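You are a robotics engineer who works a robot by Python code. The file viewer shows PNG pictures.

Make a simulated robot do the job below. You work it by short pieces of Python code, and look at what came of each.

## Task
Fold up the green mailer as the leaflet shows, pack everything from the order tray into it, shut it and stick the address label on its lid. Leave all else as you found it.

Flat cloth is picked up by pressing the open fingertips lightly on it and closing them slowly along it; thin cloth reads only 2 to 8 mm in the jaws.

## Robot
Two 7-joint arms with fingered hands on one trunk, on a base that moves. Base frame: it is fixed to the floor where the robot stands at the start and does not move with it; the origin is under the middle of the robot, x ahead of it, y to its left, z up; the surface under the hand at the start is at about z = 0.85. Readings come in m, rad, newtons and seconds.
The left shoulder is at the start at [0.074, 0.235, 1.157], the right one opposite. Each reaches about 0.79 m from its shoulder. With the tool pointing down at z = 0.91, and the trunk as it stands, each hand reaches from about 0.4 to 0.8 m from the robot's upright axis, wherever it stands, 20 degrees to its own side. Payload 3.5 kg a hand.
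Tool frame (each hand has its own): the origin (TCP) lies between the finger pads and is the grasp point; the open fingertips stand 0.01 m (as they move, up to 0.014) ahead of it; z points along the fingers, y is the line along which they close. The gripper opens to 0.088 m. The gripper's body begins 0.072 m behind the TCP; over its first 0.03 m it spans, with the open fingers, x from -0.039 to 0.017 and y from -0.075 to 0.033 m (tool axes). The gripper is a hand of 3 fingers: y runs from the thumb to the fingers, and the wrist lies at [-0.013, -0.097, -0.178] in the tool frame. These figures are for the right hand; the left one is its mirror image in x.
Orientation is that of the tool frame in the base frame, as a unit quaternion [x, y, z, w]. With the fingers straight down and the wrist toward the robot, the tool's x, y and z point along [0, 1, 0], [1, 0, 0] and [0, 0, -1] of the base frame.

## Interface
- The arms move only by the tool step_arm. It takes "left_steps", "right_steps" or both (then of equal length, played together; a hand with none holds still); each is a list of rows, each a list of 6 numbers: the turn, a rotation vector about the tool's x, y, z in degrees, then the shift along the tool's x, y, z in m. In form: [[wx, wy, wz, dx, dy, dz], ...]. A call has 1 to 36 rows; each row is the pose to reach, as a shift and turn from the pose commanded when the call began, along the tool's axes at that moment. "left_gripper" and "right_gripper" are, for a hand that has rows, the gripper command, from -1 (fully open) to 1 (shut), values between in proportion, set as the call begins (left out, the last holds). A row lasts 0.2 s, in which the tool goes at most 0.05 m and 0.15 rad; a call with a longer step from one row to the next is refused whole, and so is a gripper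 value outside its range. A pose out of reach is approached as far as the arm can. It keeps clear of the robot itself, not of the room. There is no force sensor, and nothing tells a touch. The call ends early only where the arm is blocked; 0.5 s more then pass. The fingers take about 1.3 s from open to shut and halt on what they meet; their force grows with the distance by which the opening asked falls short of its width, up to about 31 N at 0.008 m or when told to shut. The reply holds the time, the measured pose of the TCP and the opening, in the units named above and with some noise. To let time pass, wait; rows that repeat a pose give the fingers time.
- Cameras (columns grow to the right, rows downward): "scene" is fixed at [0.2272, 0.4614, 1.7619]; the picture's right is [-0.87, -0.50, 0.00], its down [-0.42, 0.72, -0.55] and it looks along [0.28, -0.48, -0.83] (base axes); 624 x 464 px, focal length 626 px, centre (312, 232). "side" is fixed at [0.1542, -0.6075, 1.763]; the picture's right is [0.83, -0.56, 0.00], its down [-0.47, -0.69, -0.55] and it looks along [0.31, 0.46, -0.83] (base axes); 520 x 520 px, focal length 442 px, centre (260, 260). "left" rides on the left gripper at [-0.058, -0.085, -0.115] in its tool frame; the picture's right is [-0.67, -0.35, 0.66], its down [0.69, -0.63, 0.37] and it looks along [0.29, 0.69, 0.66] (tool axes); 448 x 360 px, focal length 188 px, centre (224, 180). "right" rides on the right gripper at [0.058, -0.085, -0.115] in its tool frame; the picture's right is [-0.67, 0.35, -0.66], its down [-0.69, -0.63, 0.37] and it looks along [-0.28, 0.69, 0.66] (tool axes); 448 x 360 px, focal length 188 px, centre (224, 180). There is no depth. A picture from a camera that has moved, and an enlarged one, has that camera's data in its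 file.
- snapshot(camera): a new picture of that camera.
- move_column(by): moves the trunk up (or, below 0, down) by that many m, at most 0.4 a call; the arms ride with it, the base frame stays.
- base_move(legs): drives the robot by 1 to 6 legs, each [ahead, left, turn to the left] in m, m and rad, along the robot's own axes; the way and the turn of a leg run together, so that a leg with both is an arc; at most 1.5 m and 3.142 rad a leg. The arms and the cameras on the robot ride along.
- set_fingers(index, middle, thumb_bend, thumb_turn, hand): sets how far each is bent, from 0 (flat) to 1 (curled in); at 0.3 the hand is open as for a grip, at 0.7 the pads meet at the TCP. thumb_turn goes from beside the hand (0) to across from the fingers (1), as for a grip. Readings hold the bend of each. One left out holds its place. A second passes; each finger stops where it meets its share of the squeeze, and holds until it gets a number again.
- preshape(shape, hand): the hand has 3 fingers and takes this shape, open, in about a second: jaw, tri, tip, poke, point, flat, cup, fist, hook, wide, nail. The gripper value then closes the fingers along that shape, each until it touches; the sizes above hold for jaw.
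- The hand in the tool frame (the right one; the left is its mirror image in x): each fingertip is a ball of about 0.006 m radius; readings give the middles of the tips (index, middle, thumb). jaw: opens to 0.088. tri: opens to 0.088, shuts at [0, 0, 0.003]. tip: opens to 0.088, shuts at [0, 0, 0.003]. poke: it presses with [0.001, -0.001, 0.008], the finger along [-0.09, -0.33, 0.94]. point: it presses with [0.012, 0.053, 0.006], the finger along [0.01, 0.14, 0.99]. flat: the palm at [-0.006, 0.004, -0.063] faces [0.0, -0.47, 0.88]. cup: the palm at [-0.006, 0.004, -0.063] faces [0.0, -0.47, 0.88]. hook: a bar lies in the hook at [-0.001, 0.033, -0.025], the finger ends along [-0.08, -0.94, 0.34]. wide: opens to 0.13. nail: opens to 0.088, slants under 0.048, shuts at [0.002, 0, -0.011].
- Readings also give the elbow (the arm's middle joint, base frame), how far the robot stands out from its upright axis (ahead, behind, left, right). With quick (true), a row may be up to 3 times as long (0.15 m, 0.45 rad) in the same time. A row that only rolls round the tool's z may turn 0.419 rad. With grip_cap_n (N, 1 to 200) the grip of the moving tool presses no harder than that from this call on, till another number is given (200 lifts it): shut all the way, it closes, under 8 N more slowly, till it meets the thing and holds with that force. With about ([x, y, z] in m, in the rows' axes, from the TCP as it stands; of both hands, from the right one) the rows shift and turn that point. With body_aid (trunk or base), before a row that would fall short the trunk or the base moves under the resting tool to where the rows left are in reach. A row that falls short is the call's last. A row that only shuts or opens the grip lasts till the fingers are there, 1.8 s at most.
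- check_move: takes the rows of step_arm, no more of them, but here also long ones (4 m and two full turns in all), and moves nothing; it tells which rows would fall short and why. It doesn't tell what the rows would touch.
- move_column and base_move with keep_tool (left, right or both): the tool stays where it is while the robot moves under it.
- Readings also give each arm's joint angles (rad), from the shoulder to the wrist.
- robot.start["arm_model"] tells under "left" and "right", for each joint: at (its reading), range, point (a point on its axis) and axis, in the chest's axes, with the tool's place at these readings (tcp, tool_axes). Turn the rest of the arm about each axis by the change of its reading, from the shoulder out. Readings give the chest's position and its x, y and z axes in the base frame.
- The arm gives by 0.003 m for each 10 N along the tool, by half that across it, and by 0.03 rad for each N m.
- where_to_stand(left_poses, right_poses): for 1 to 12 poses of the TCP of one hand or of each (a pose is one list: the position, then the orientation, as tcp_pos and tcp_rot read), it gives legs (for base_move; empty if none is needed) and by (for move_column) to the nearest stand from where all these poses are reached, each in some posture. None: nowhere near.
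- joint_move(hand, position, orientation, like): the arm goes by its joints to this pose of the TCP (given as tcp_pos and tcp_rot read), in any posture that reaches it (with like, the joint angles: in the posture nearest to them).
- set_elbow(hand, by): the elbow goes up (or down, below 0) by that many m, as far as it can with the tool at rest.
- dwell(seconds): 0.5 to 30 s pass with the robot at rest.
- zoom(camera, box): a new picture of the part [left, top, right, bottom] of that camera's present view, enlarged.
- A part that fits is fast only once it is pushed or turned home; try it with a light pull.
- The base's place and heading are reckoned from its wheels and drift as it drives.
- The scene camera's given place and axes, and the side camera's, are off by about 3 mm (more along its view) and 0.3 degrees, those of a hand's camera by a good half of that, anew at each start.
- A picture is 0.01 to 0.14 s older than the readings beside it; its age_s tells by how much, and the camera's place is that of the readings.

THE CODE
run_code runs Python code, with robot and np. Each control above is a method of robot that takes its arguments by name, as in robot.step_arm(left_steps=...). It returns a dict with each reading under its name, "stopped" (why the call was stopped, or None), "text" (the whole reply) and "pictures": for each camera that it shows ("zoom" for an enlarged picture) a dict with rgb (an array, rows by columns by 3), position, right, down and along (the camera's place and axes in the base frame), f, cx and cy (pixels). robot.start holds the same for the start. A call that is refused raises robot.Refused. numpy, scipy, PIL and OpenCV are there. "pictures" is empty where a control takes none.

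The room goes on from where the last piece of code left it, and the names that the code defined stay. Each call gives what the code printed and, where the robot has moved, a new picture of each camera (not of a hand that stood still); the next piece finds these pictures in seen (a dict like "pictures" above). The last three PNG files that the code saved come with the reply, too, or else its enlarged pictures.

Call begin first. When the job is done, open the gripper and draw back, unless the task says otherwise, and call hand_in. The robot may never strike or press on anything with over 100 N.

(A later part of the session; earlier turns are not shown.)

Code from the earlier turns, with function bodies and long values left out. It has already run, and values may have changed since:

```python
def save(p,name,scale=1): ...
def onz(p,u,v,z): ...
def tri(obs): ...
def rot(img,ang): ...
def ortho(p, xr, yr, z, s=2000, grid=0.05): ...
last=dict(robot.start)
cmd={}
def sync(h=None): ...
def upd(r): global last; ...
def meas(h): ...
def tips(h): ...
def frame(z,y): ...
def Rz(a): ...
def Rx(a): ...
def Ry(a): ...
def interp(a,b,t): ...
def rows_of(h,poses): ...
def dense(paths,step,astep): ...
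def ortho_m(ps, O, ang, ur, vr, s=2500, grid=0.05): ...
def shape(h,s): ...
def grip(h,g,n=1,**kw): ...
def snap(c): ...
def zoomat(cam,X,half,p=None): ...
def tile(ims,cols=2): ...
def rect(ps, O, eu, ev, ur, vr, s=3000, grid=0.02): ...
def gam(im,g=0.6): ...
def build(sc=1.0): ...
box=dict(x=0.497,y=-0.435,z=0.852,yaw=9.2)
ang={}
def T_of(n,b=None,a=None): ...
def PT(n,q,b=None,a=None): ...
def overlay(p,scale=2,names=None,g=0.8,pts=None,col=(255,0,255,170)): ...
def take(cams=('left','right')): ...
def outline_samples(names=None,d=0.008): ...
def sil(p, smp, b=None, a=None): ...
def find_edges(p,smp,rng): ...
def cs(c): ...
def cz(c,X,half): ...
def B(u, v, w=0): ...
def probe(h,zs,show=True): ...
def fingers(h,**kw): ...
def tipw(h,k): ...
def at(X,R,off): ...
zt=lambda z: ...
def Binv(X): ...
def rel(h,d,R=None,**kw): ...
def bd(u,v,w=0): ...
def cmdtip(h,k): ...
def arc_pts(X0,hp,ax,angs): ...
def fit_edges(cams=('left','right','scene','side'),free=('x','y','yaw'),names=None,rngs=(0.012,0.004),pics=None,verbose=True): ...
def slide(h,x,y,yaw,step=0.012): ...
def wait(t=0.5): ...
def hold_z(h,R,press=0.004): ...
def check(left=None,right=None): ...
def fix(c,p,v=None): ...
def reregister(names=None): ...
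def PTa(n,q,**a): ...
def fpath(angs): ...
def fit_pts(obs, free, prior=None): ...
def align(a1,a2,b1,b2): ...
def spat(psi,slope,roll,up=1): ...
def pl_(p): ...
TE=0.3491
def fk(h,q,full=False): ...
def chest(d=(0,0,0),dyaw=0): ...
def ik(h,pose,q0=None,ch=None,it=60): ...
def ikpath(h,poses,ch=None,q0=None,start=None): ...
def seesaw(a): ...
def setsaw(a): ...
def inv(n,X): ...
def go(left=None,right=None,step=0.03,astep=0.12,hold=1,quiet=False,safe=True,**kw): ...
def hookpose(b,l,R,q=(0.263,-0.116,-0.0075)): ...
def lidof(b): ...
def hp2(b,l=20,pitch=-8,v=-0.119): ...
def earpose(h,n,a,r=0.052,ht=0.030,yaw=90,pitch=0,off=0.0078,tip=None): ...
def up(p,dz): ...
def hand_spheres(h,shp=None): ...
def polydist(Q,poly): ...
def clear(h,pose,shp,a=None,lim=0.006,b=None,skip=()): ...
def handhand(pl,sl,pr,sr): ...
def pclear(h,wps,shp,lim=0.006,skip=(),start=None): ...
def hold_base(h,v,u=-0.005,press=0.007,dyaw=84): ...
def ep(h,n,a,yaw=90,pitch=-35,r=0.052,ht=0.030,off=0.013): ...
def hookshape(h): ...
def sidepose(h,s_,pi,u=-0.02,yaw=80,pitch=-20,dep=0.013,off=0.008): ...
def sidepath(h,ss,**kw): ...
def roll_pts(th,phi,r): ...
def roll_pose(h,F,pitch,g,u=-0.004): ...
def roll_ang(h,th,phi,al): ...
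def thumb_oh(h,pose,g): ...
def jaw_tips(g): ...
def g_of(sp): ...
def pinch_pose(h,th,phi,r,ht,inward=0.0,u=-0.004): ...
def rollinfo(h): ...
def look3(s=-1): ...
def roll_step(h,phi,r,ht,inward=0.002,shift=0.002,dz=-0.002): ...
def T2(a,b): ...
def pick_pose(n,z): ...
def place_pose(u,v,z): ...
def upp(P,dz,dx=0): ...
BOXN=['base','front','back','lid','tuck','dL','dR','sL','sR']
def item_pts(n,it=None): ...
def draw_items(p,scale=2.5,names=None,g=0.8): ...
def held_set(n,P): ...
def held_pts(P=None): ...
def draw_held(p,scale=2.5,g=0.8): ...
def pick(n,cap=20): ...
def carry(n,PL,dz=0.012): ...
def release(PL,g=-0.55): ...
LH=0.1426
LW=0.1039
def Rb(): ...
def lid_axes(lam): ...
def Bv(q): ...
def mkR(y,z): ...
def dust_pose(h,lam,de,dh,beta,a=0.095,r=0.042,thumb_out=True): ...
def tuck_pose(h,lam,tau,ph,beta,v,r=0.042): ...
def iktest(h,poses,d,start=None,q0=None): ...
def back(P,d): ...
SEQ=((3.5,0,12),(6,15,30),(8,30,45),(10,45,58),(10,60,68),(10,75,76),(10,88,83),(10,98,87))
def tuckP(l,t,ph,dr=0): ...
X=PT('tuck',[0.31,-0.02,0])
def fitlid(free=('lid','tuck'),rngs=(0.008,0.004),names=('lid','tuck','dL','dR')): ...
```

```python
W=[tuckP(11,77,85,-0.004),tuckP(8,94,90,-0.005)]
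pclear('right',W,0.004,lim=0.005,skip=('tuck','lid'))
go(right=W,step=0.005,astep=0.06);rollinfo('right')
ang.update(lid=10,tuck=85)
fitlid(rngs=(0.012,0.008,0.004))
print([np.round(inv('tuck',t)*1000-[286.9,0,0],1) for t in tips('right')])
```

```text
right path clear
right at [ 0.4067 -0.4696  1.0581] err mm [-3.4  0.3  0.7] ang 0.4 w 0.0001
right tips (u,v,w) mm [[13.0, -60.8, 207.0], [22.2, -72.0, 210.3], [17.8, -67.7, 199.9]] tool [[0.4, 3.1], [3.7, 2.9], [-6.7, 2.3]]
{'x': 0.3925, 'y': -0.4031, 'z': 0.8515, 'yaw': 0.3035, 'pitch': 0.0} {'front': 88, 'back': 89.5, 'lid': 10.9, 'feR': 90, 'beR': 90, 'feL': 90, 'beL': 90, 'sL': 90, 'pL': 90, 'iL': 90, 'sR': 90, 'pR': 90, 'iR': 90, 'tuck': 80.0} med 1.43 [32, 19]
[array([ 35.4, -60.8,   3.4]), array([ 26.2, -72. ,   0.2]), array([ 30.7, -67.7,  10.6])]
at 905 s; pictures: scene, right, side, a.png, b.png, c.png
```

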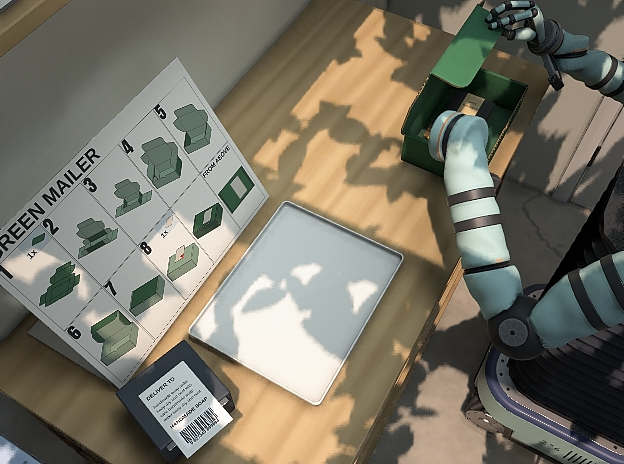

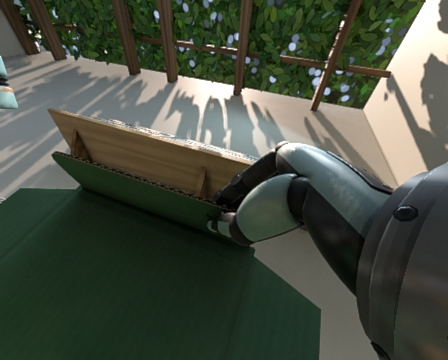

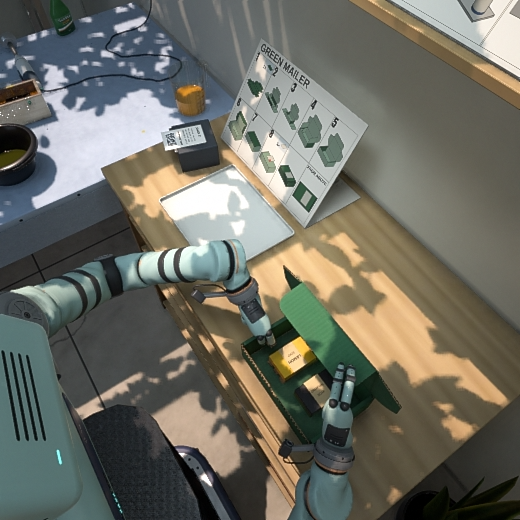

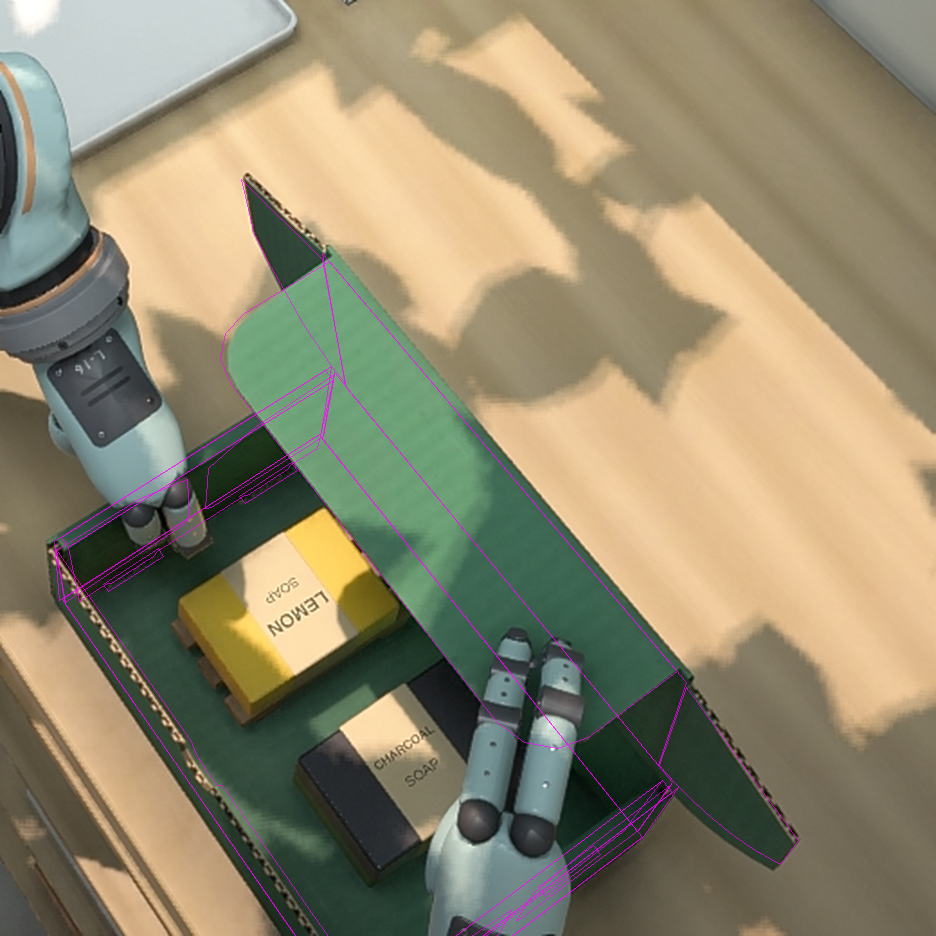

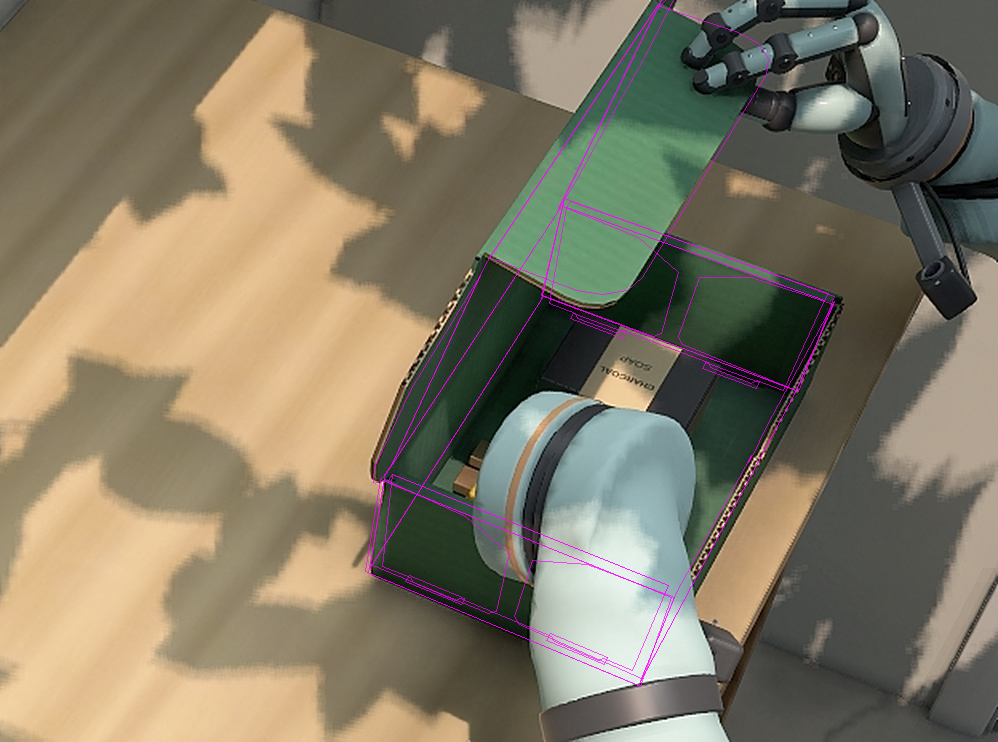

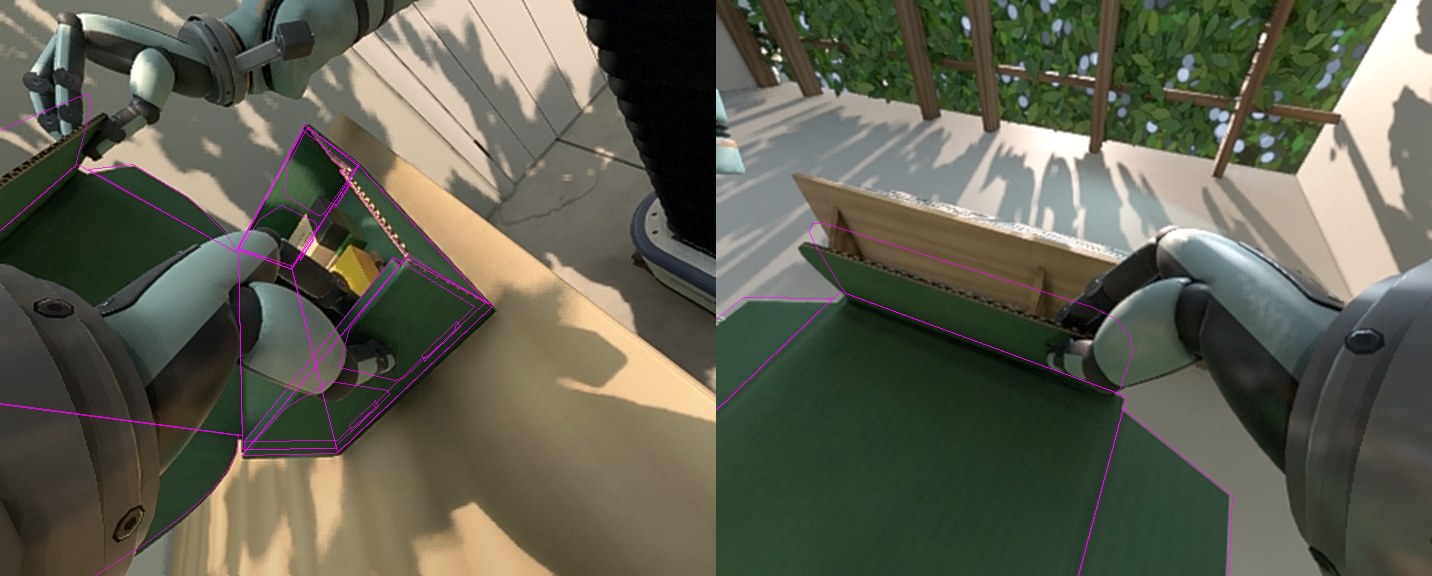

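```python
l=cs('left');r=cs('right');e1=[TE,0.07,0];e2=[TE,-0.07,0]
fit_pts([(r,(1000-716)/1.6,309/1.6,'tuck',e1,e2),(r,(850-716)/1.6,258/1.6,'tuck',e1,e2),(l,60/1.6,148/1.6,'tuck',e1,e2)],('tuck',))
go(right=(cmd['right'][0]+[0,0,0.006],None),quiet=True,step=0.005)
grip('right',-0.15);wait(0.5)
go(right=[back((cmd['right'][0]+[0,0,0.006],cmd['right'][1]),0.0),back((cmd['right'][0]+[0,0,0.025],cmd['right'][1]),0.07)],step=0.012)
ang.update(lid=5,tuck=ang['tuck']-30)
fitlid(free=('lid',),names=('dL','dR'))
```

```text
{'x': 0.3925, 'y': -0.4031, 'z': 0.8515, 'yaw': 0.3035, 'pitch': 0.0} {'front': 88, 'back': 89.5, 'lid': 10.9, 'feR': 90, 'beR': 90, 'feL': 90, 'beL': 90, 'sL': 90, 'pL': 90, 'iL': 90, 'sR': 90, 'pR': 90, 'iR': 90, 'tuck': 94.3} res mm [ 0.   0.3 -0.3]
right grip -0.15 [0.47, 0.47, 0.48, 1.0] [[0.0052, 0.0325, 0.0036], [-0.0099, 0.0308, 0.0035], [-0.0003, -0.0312, 0.0022]] 0.05
right at [ 0.3551 -0.5144  1.0871] err mm [-1.6  0.8 -1.3] ang 0.2 w 0.05
{'x': 0.3925, 'y': -0.4031, 'z': 0.8515, 'yaw': 0.3035, 'pitch': 0.0} {'front': 88, 'back': 89.5, 'lid': 7.5, 'feR': 90, 'beR': 90, 'feL': 90, 'beL': 90, 'sL': 90, 'pL': 90, 'iL': 90, 'sR': 90, 'pR': 90, 'iR': 90, 'tuck': 64.3} med 1.19 [28, 14]
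at 910 s; pictures: scene, right, side, a.png, b.png, c.png
```

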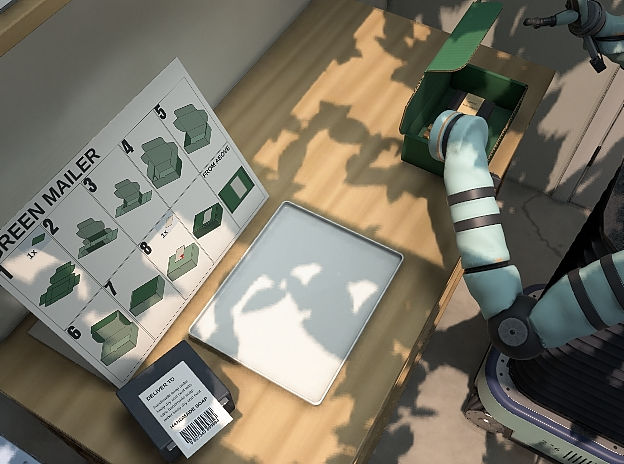

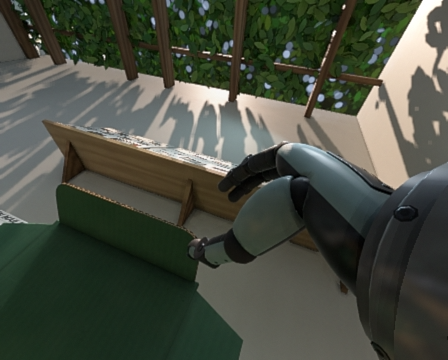

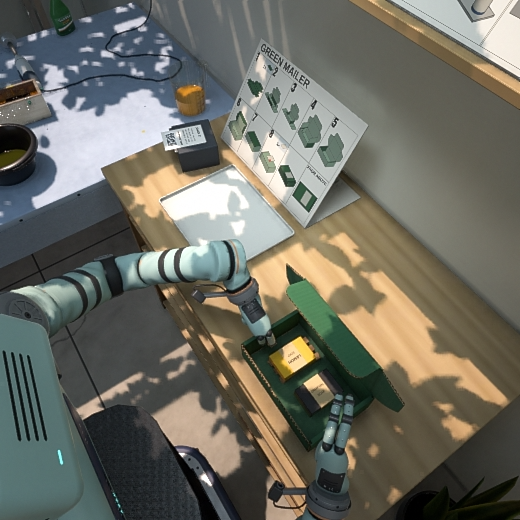

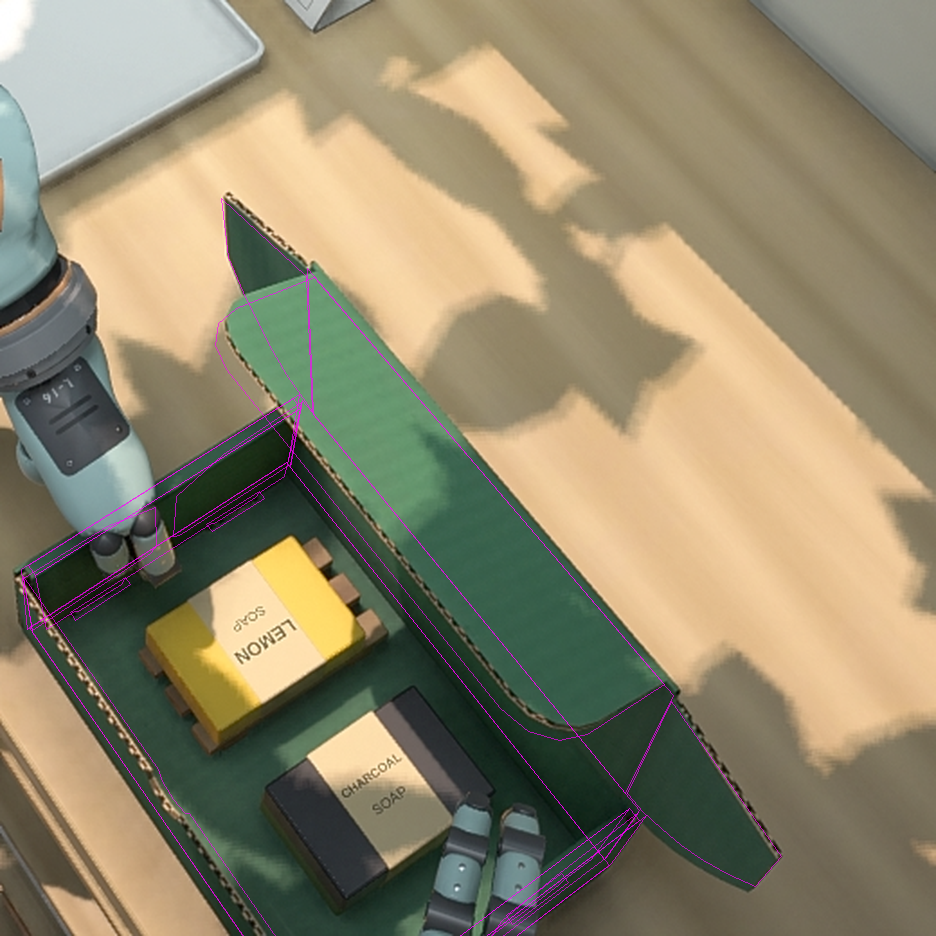

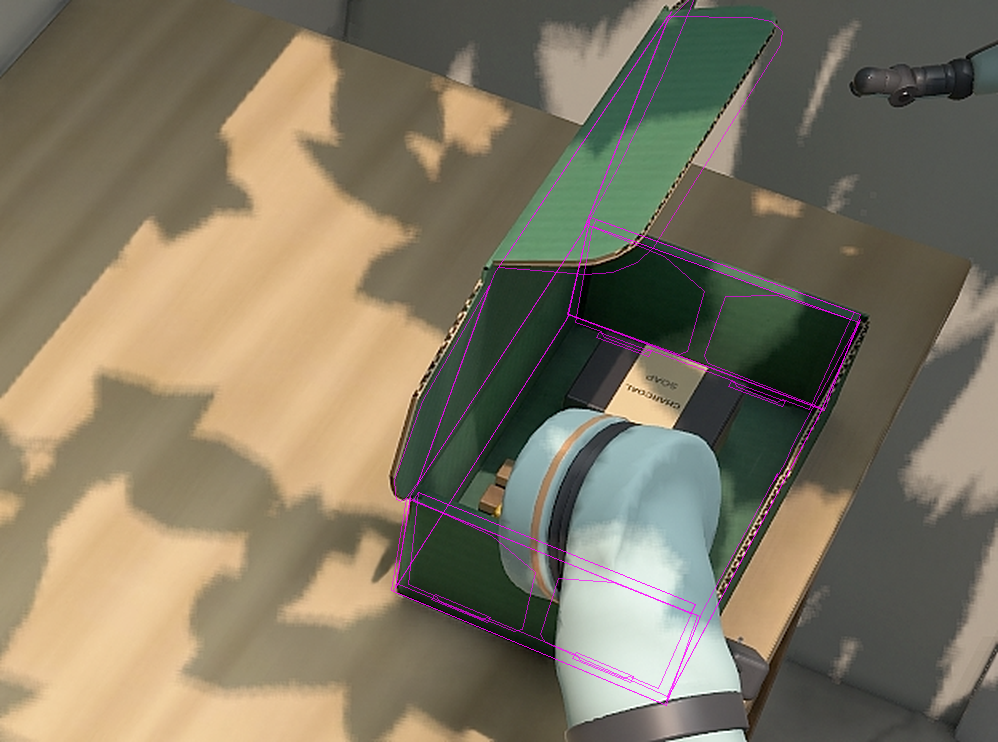

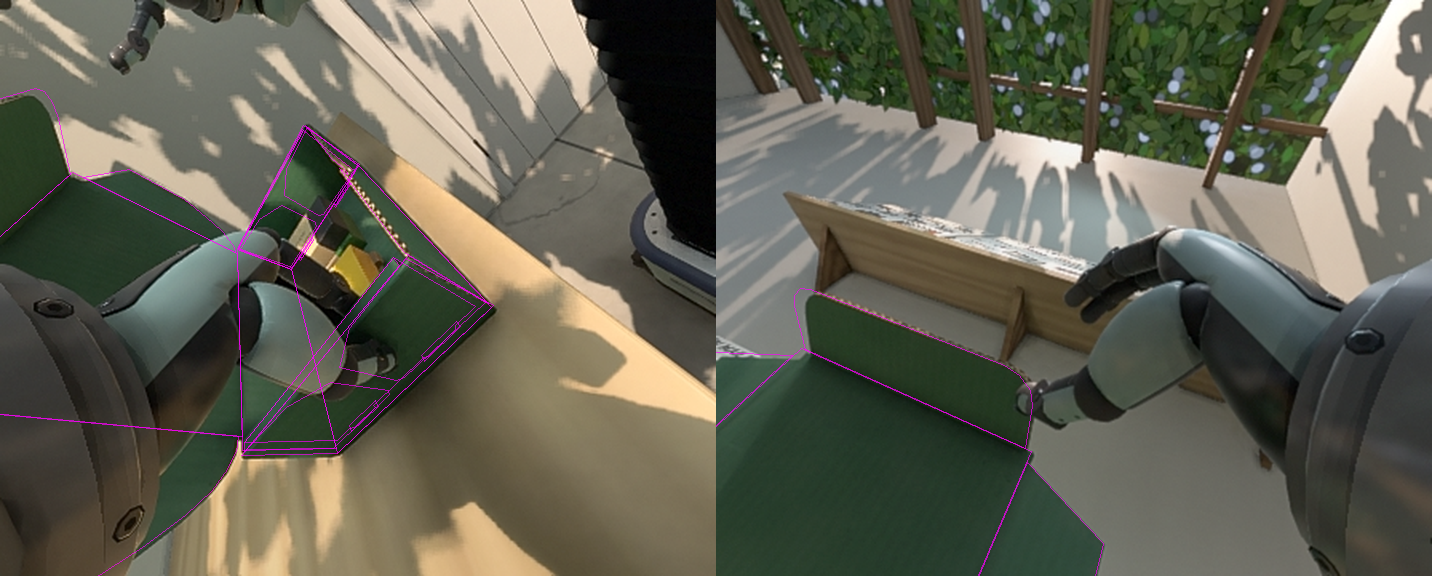

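```python
ang.update(lid=6.8,tuck=62)
rel('left',[0,0,0.003],quiet=True);grip('left',0.2);wait(0.5)
go(left=back(cmd['left'],0.08),quiet=True)
def dustP(h,lam,de,dh,r=0.043,a=0.09,beta=55):
    P=dust_pose(h,lam,de,dh,beta,a=a,r=r,thumb_out=False);return (P[0]+P[1].apply([0,0.0012,0]),P[1])
DSEQ=((6.8,0,10),(7,15,32),(7,32,48),(7,50,58),(7,70,64),(7,85,67),(7,96,68))
for h in ('left','right'):
    ps=[dustP(h,*k) for k in DSEQ]
    print(h,check(**{h:[back(ps[0],0.07)]+ps+[back(ps[-1],0.06)]}))
    for k,P in zip(DSEQ,ps): print('   ',k,clear(h,P,0.004,{'lid':k[0],'dL':k[1],'dR':k[1]},lim=0.008,skip=('dL','dR')))
print(handhand(dustP('left',*DSEQ[-1]),0.004,dustP('right',*DSEQ[-1]),0.004))
print(check(left=[dustP('left',*k) for k in DSEQ],right=[dustP('right',*k) for k in DSEQ]))
```

```text
left grip 0.2 [0.54, 0.54, 0.54, 1.0] [[-0.0052, 0.0226, 0.0035], [0.0089, 0.0225, 0.0024], [0.0, -0.0251, 0.0029]] 0.0354
left every row is in reach
    (6.8, 0, 10) 
    (7, 15, 32) 
    (7, 32, 48) 
    (7, 50, 58) 
    (7, 70, 64) 
    (7, 85, 67) 
    (7, 96, 68) 
right every row is in reach
    (6.8, 0, 10) 
    (7, 15, 32) 
    (7, 32, 48) 
    (7, 50, 58) 
    (7, 70, 64) 
    (7, 85, 67) 
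    (7, 96, 68) 
wrist/wrist 18 mm
every row is in reach
at 914 s; pictures: scene, left, side
```

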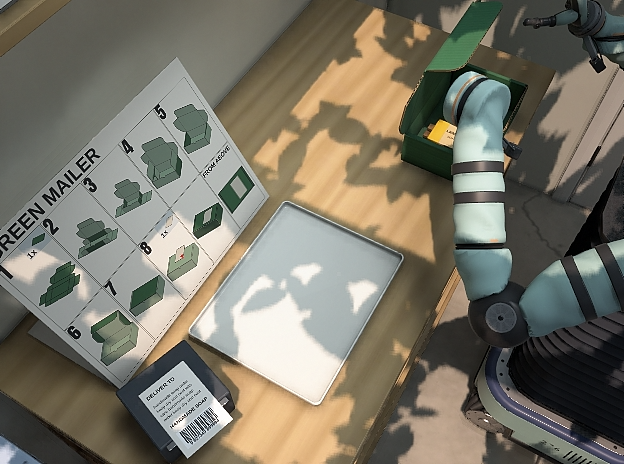

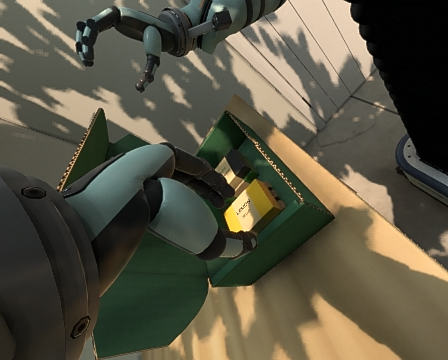

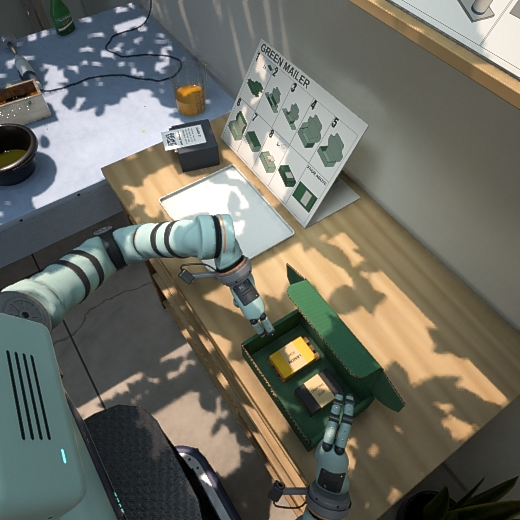

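```python
DSEQ=((6.8,0,10),(7,15,32),(7,32,47),(7,50,55),(7,70,60),(7,85,62),(7,96,63))
print(handhand(dustP('left',*DSEQ[-1]),0.004,dustP('right',*DSEQ[-1]),0.004))
W={}
for h,s in (('left',1),('right',-1)):
    P0=dustP(h,*DSEQ[0]);Q=back(P0,0.06)
    W[h]=[(B(-0.02,s*0.20,0.20),interp(cmd[h],Q,0.6)[1]),Q,P0]
ok=pclear('left',W['left'],0.044,lim=0.004)&pclear('right',W['right'],0.044,lim=0.004)
if ok: go(left=W['left'],right=W['right'],left_gripper=0,right_gripper=0,step=0.02,astep=0.09)
fitlid(free=('x','y','yaw','lid','tuck'),names=BOXN,rngs=(0.005,0.003))
```

```text
wrist/wrist 49 mm
left path clear
right path clear
left at [ 0.4561 -0.2574  1.0123] err mm [ 0.6 -4.2  0.9] ang 0.1 w 0.0436
right at [ 0.4564 -0.5523  1.0088] err mm [-0.6 -0.1 -2.6] ang 0.3 w 0.0436
{'x': 0.3925, 'y': -0.4031, 'z': 0.8515, 'yaw': -0.3951, 'pitch': 0.0} {'front': 88, 'back': 89.5, 'lid': 7.4, 'feR': 90, 'beR': 90, 'feL': 90, 'beL': 90, 'sL': 90, 'pL': 90, 'iL': 90, 'sR': 90, 'pR': 90, 'iR': 90, 'tuck': 53.3} med 0.25 [28, 18]
at 920 s; pictures: scene, right, left, side, a.png, b.png, c.png
```

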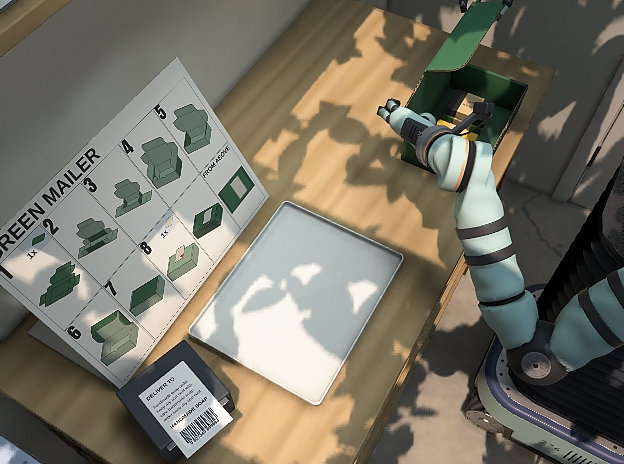

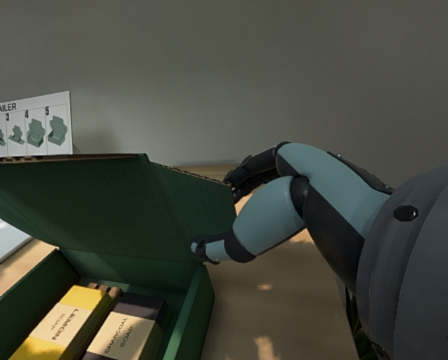

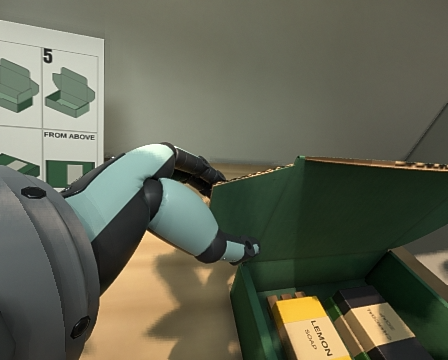

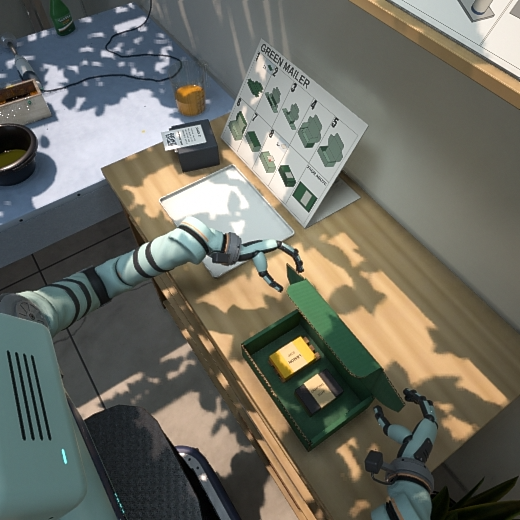

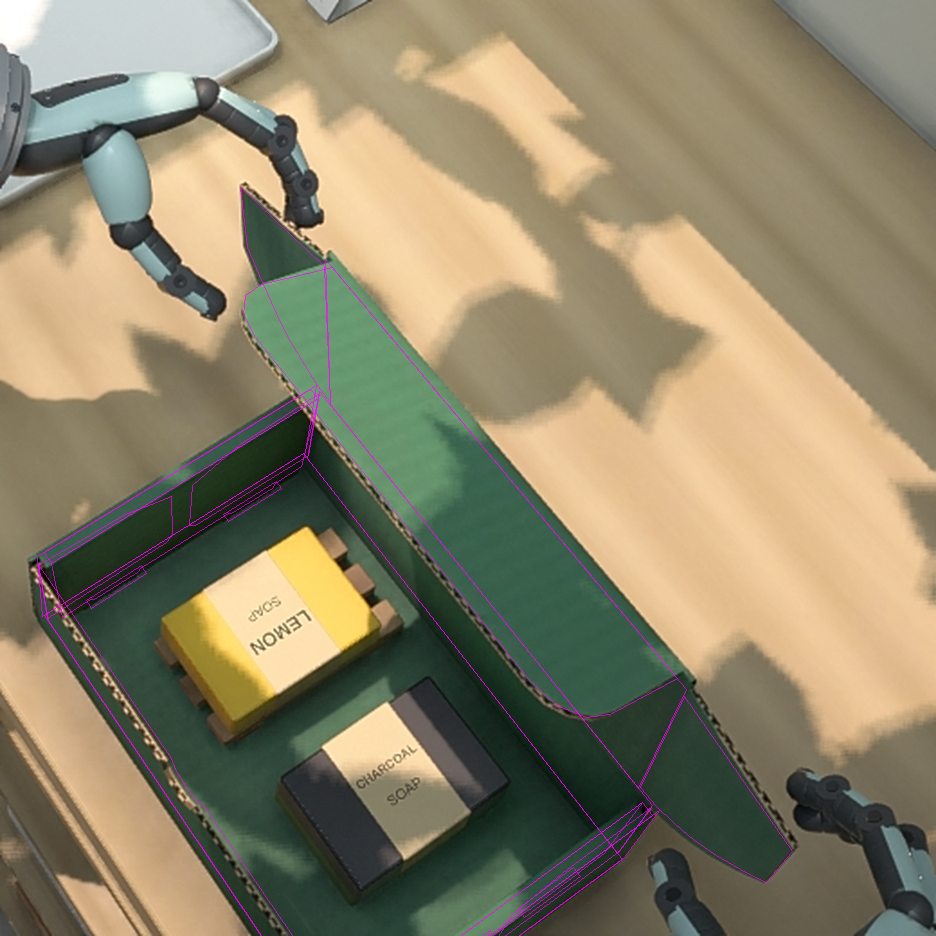

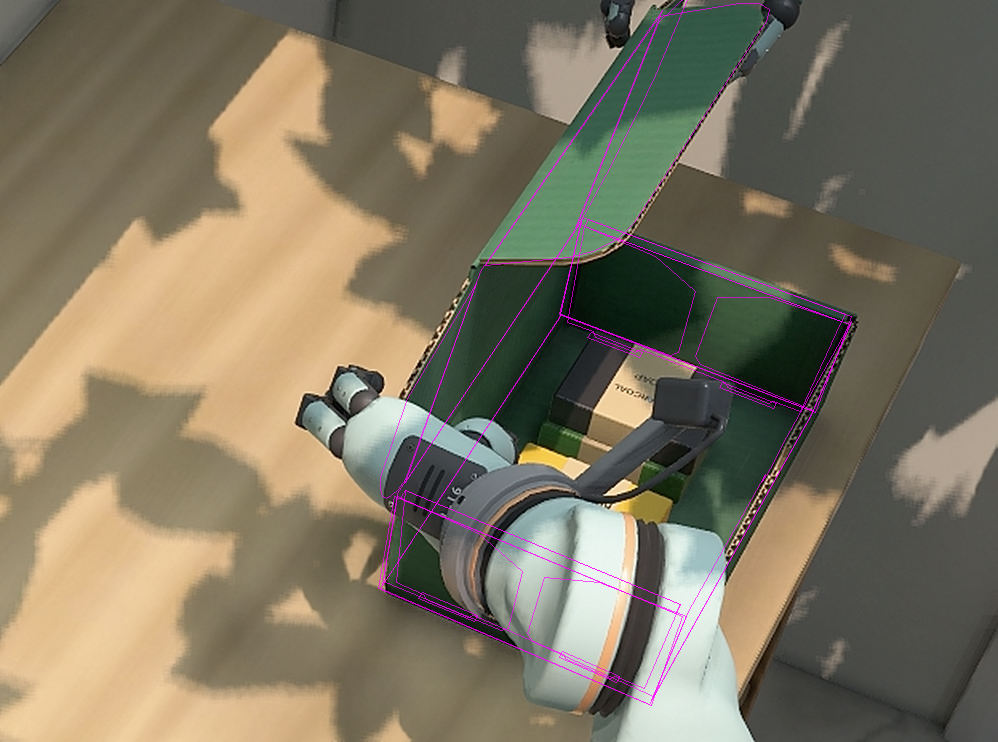

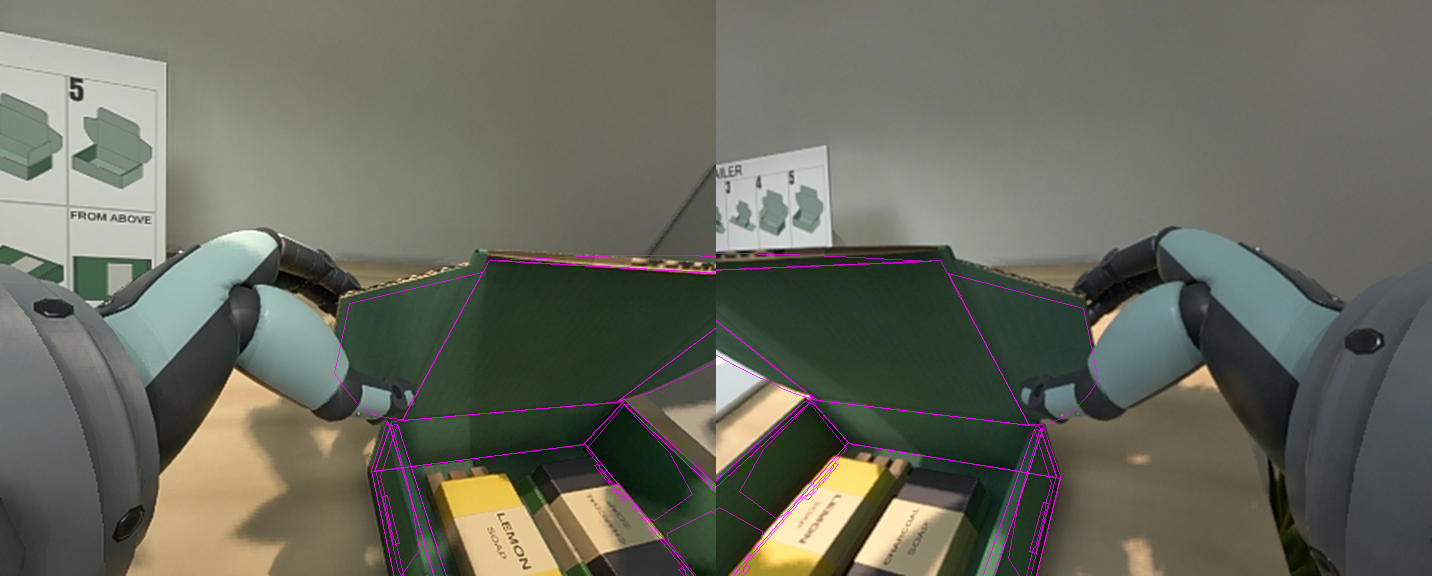

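```python
box['yaw']=-0.1;ang.update(lid=6.5,tuck=56)
go(left=(cmd['left'][0]+[0.001,0.003,0],None),right=(cmd['right'][0]+[0.001,0,0.001],None),quiet=True)
r=upd(robot.step_arm(left_steps=[[0]*6],right_steps=[[0]*6],left_gripper=1,right_gripper=1));wait(0.7)
def dinfo():
    for h,n,s in (('left','dL',1),('right','dR',-1)):
        print(h,'err',np.round((meas(h)[0]-cmd[h][0])*1000,1),[np.round((inv(n,t)*[1,s,1]-[LH,LW,0])*1000,1).tolist() for t in tips(h)])
dinfo()
go(left=[dustP('left',*k,r=0.041) for k in DSEQ[1:4]],right=[dustP('right',*k,r=0.041) for k in DSEQ[1:4]],step=0.005,astep=0.06)
ang.update(dL=45,dR=45,lid=8)
fitlid(free=('lid','dL','dR'),names=('lid','dL','dR','tuck'),rngs=(0.012,0.006,0.004));dinfo()
```

```text
left err [-0.4 -2.6  0.5] [[94.9, 43.1, -5.7], [82.3, 51.7, -7.1], [91.5, 45.0, 2.7]]
right err [ 0.5  1.1 -2.6] [[93.0, 39.4, -5.8], [81.3, 46.7, -6.3], [88.0, 42.1, 2.8]]
left at [ 0.422  -0.2718  1.0066] err mm [-0.9 -1.3 -0.7] ang 0.6 w 0.0018
right at [ 0.4213 -0.5389  1.0069] err mm [-1.1 -3.1 -0.4] ang 0.5 w 0.0
{'x': 0.3925, 'y': -0.4031, 'z': 0.8515, 'yaw': -0.1, 'pitch': 0.0} {'front': 88, 'back': 89.5, 'lid': 9.1, 'feR': 90, 'beR': 90, 'feL': 90, 'beL': 90, 'sL': 90, 'pL': 90, 'iL': 90, 'sR': 90, 'pR': 90, 'iR': 90, 'tuck': 56, 'dL': 52.6, 'dR': 50.4} med 0.62 [20, 10]
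left err [-0.9 -1.3 -0.7] [[94.4, 37.4, -9.2], [84.0, 45.2, -10.4], [93.0, 39.5, -0.8]]
right err [-1.1 -3.1 -0.4] [[95.3, 39.9, -8.5], [81.1, 49.9, -10.4], [93.2, 42.9, -0.2]]
at 928 s; pictures: scene, right, left, side, a.png, b.png, c.png
```

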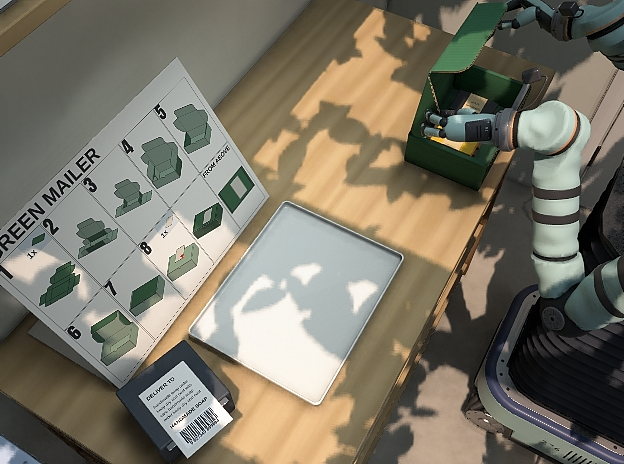

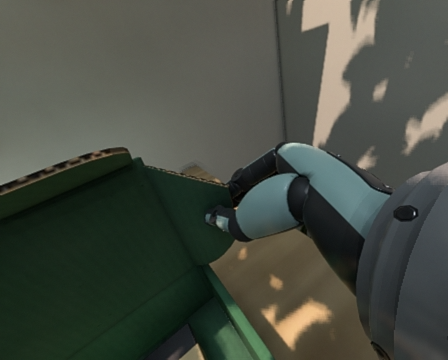

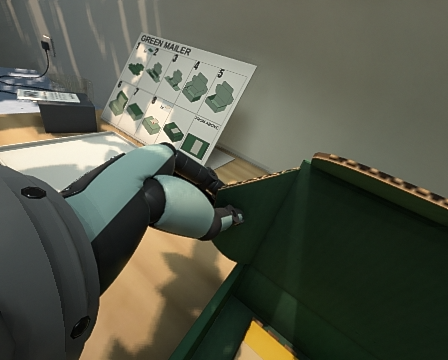

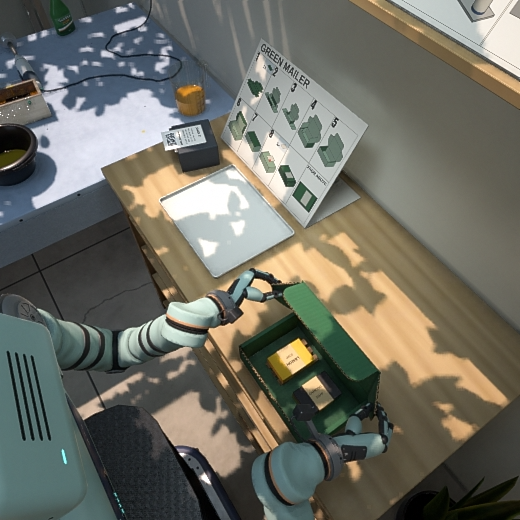

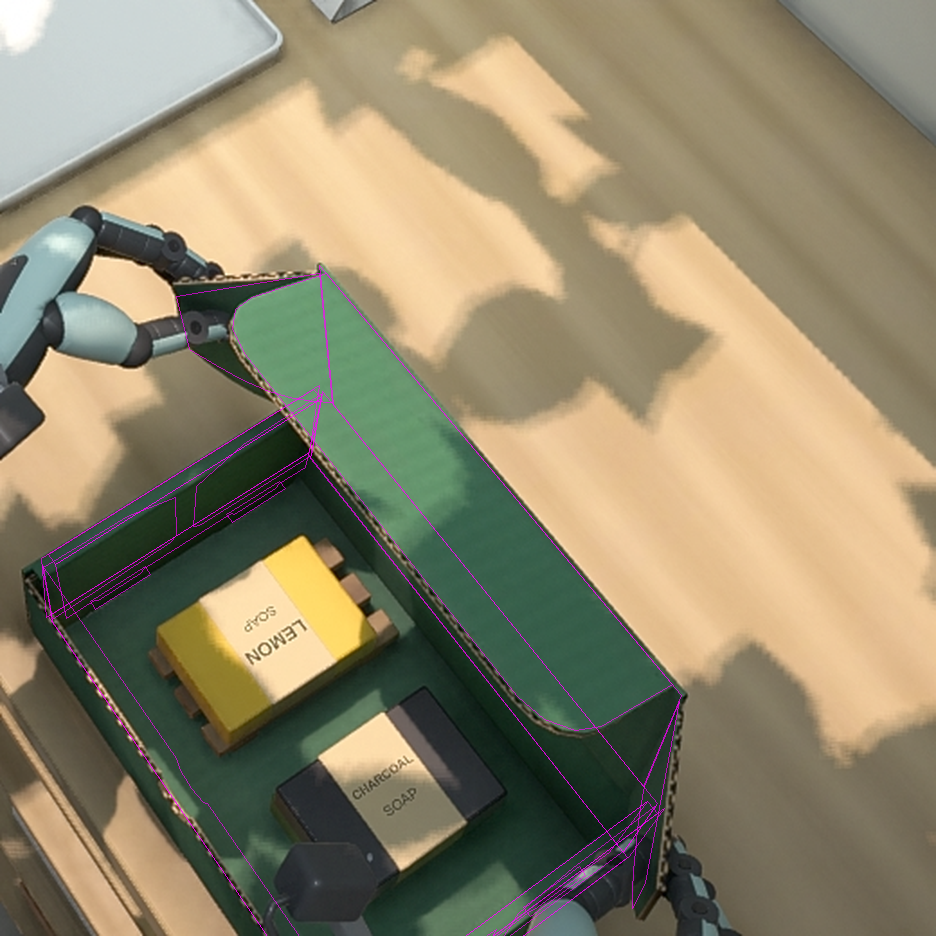

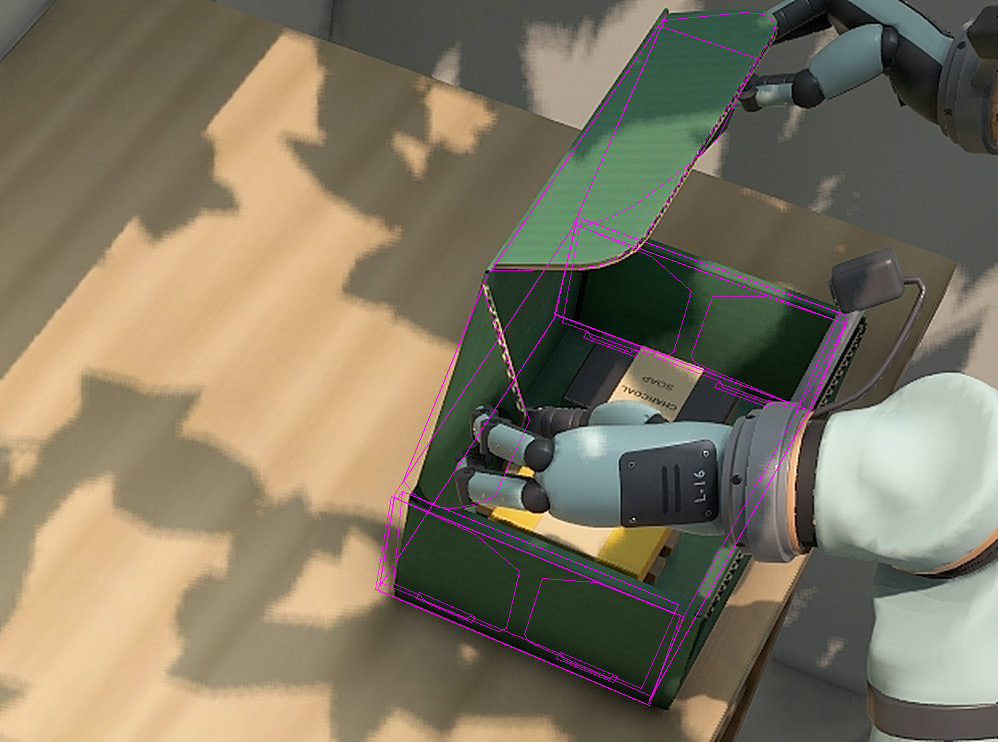

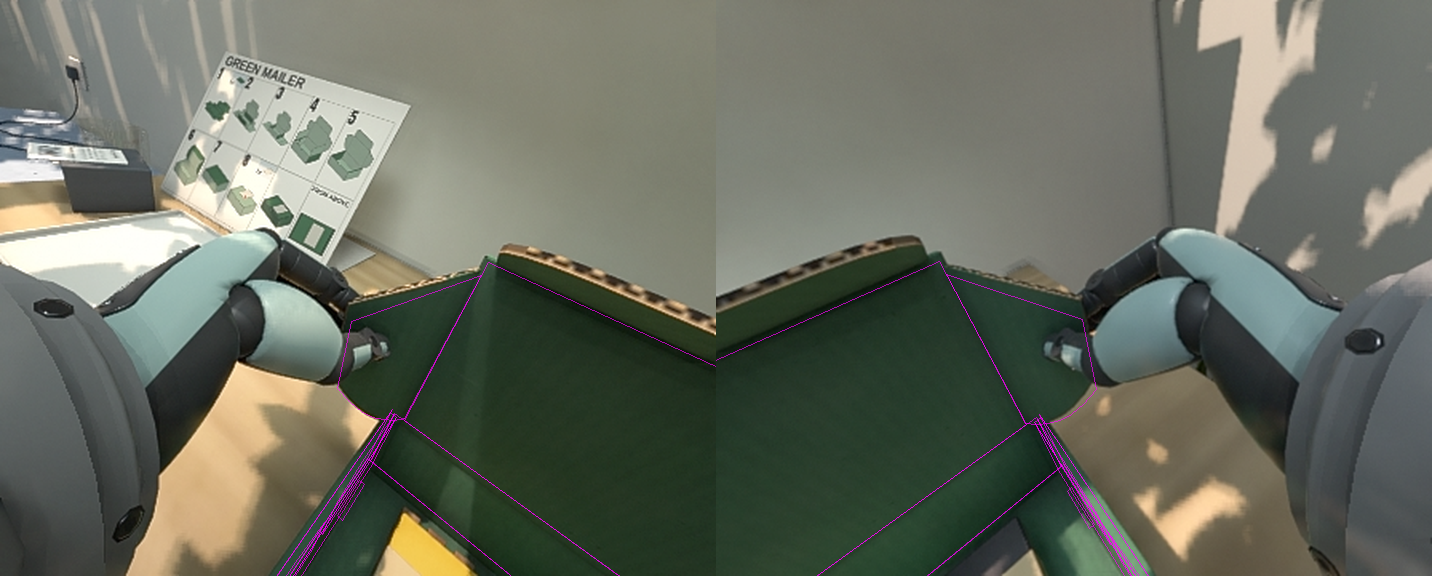

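```python
box['x']-=0.007;ang.update(lid=5.5,dL=48,dR=48)
fitlid(free=('x','y','yaw','lid','dL','dR'),names=BOXN,rngs=(0.006,0.004));dinfo()
print(last['left_elbow'],last['right_elbow'],last['left_joint angles'],last['right_joint angles'])
```

```text
{'x': 0.3903, 'y': -0.4021, 'z': 0.8515, 'yaw': -0.7468, 'pitch': 0.0} {'front': 88, 'back': 89.5, 'lid': 8.6, 'feR': 90, 'beR': 90, 'feL': 90, 'beL': 90, 'sL': 90, 'pL': 90, 'iL': 90, 'sR': 90, 'pR': 90, 'iR': 90, 'tuck': 56, 'dL': 52.9, 'dR': 46.6} med 0.37 [20, 11]
left err [-0.9 -1.3 -0.7] [[94.0, 37.2, -8.8], [83.6, 44.9, -10.0], [92.6, 39.2, -0.4]]
right err [-1.1 -3.1 -0.4] [[94.6, 38.7, -8.2], [80.2, 48.7, -9.6], [92.4, 41.2, 0.2]]
[0.093, -0.1251, 0.8674] [0.1202, -0.7433, 0.8995] [0.44, 0.173, -0.4, 2.356, 0.155, -1.869, 2.313] [0.525, 0.471, -0.497, 2.386, 0.358, -1.983, 2.644]
at 928 s; pictures: a.png, b.png, c.png
```

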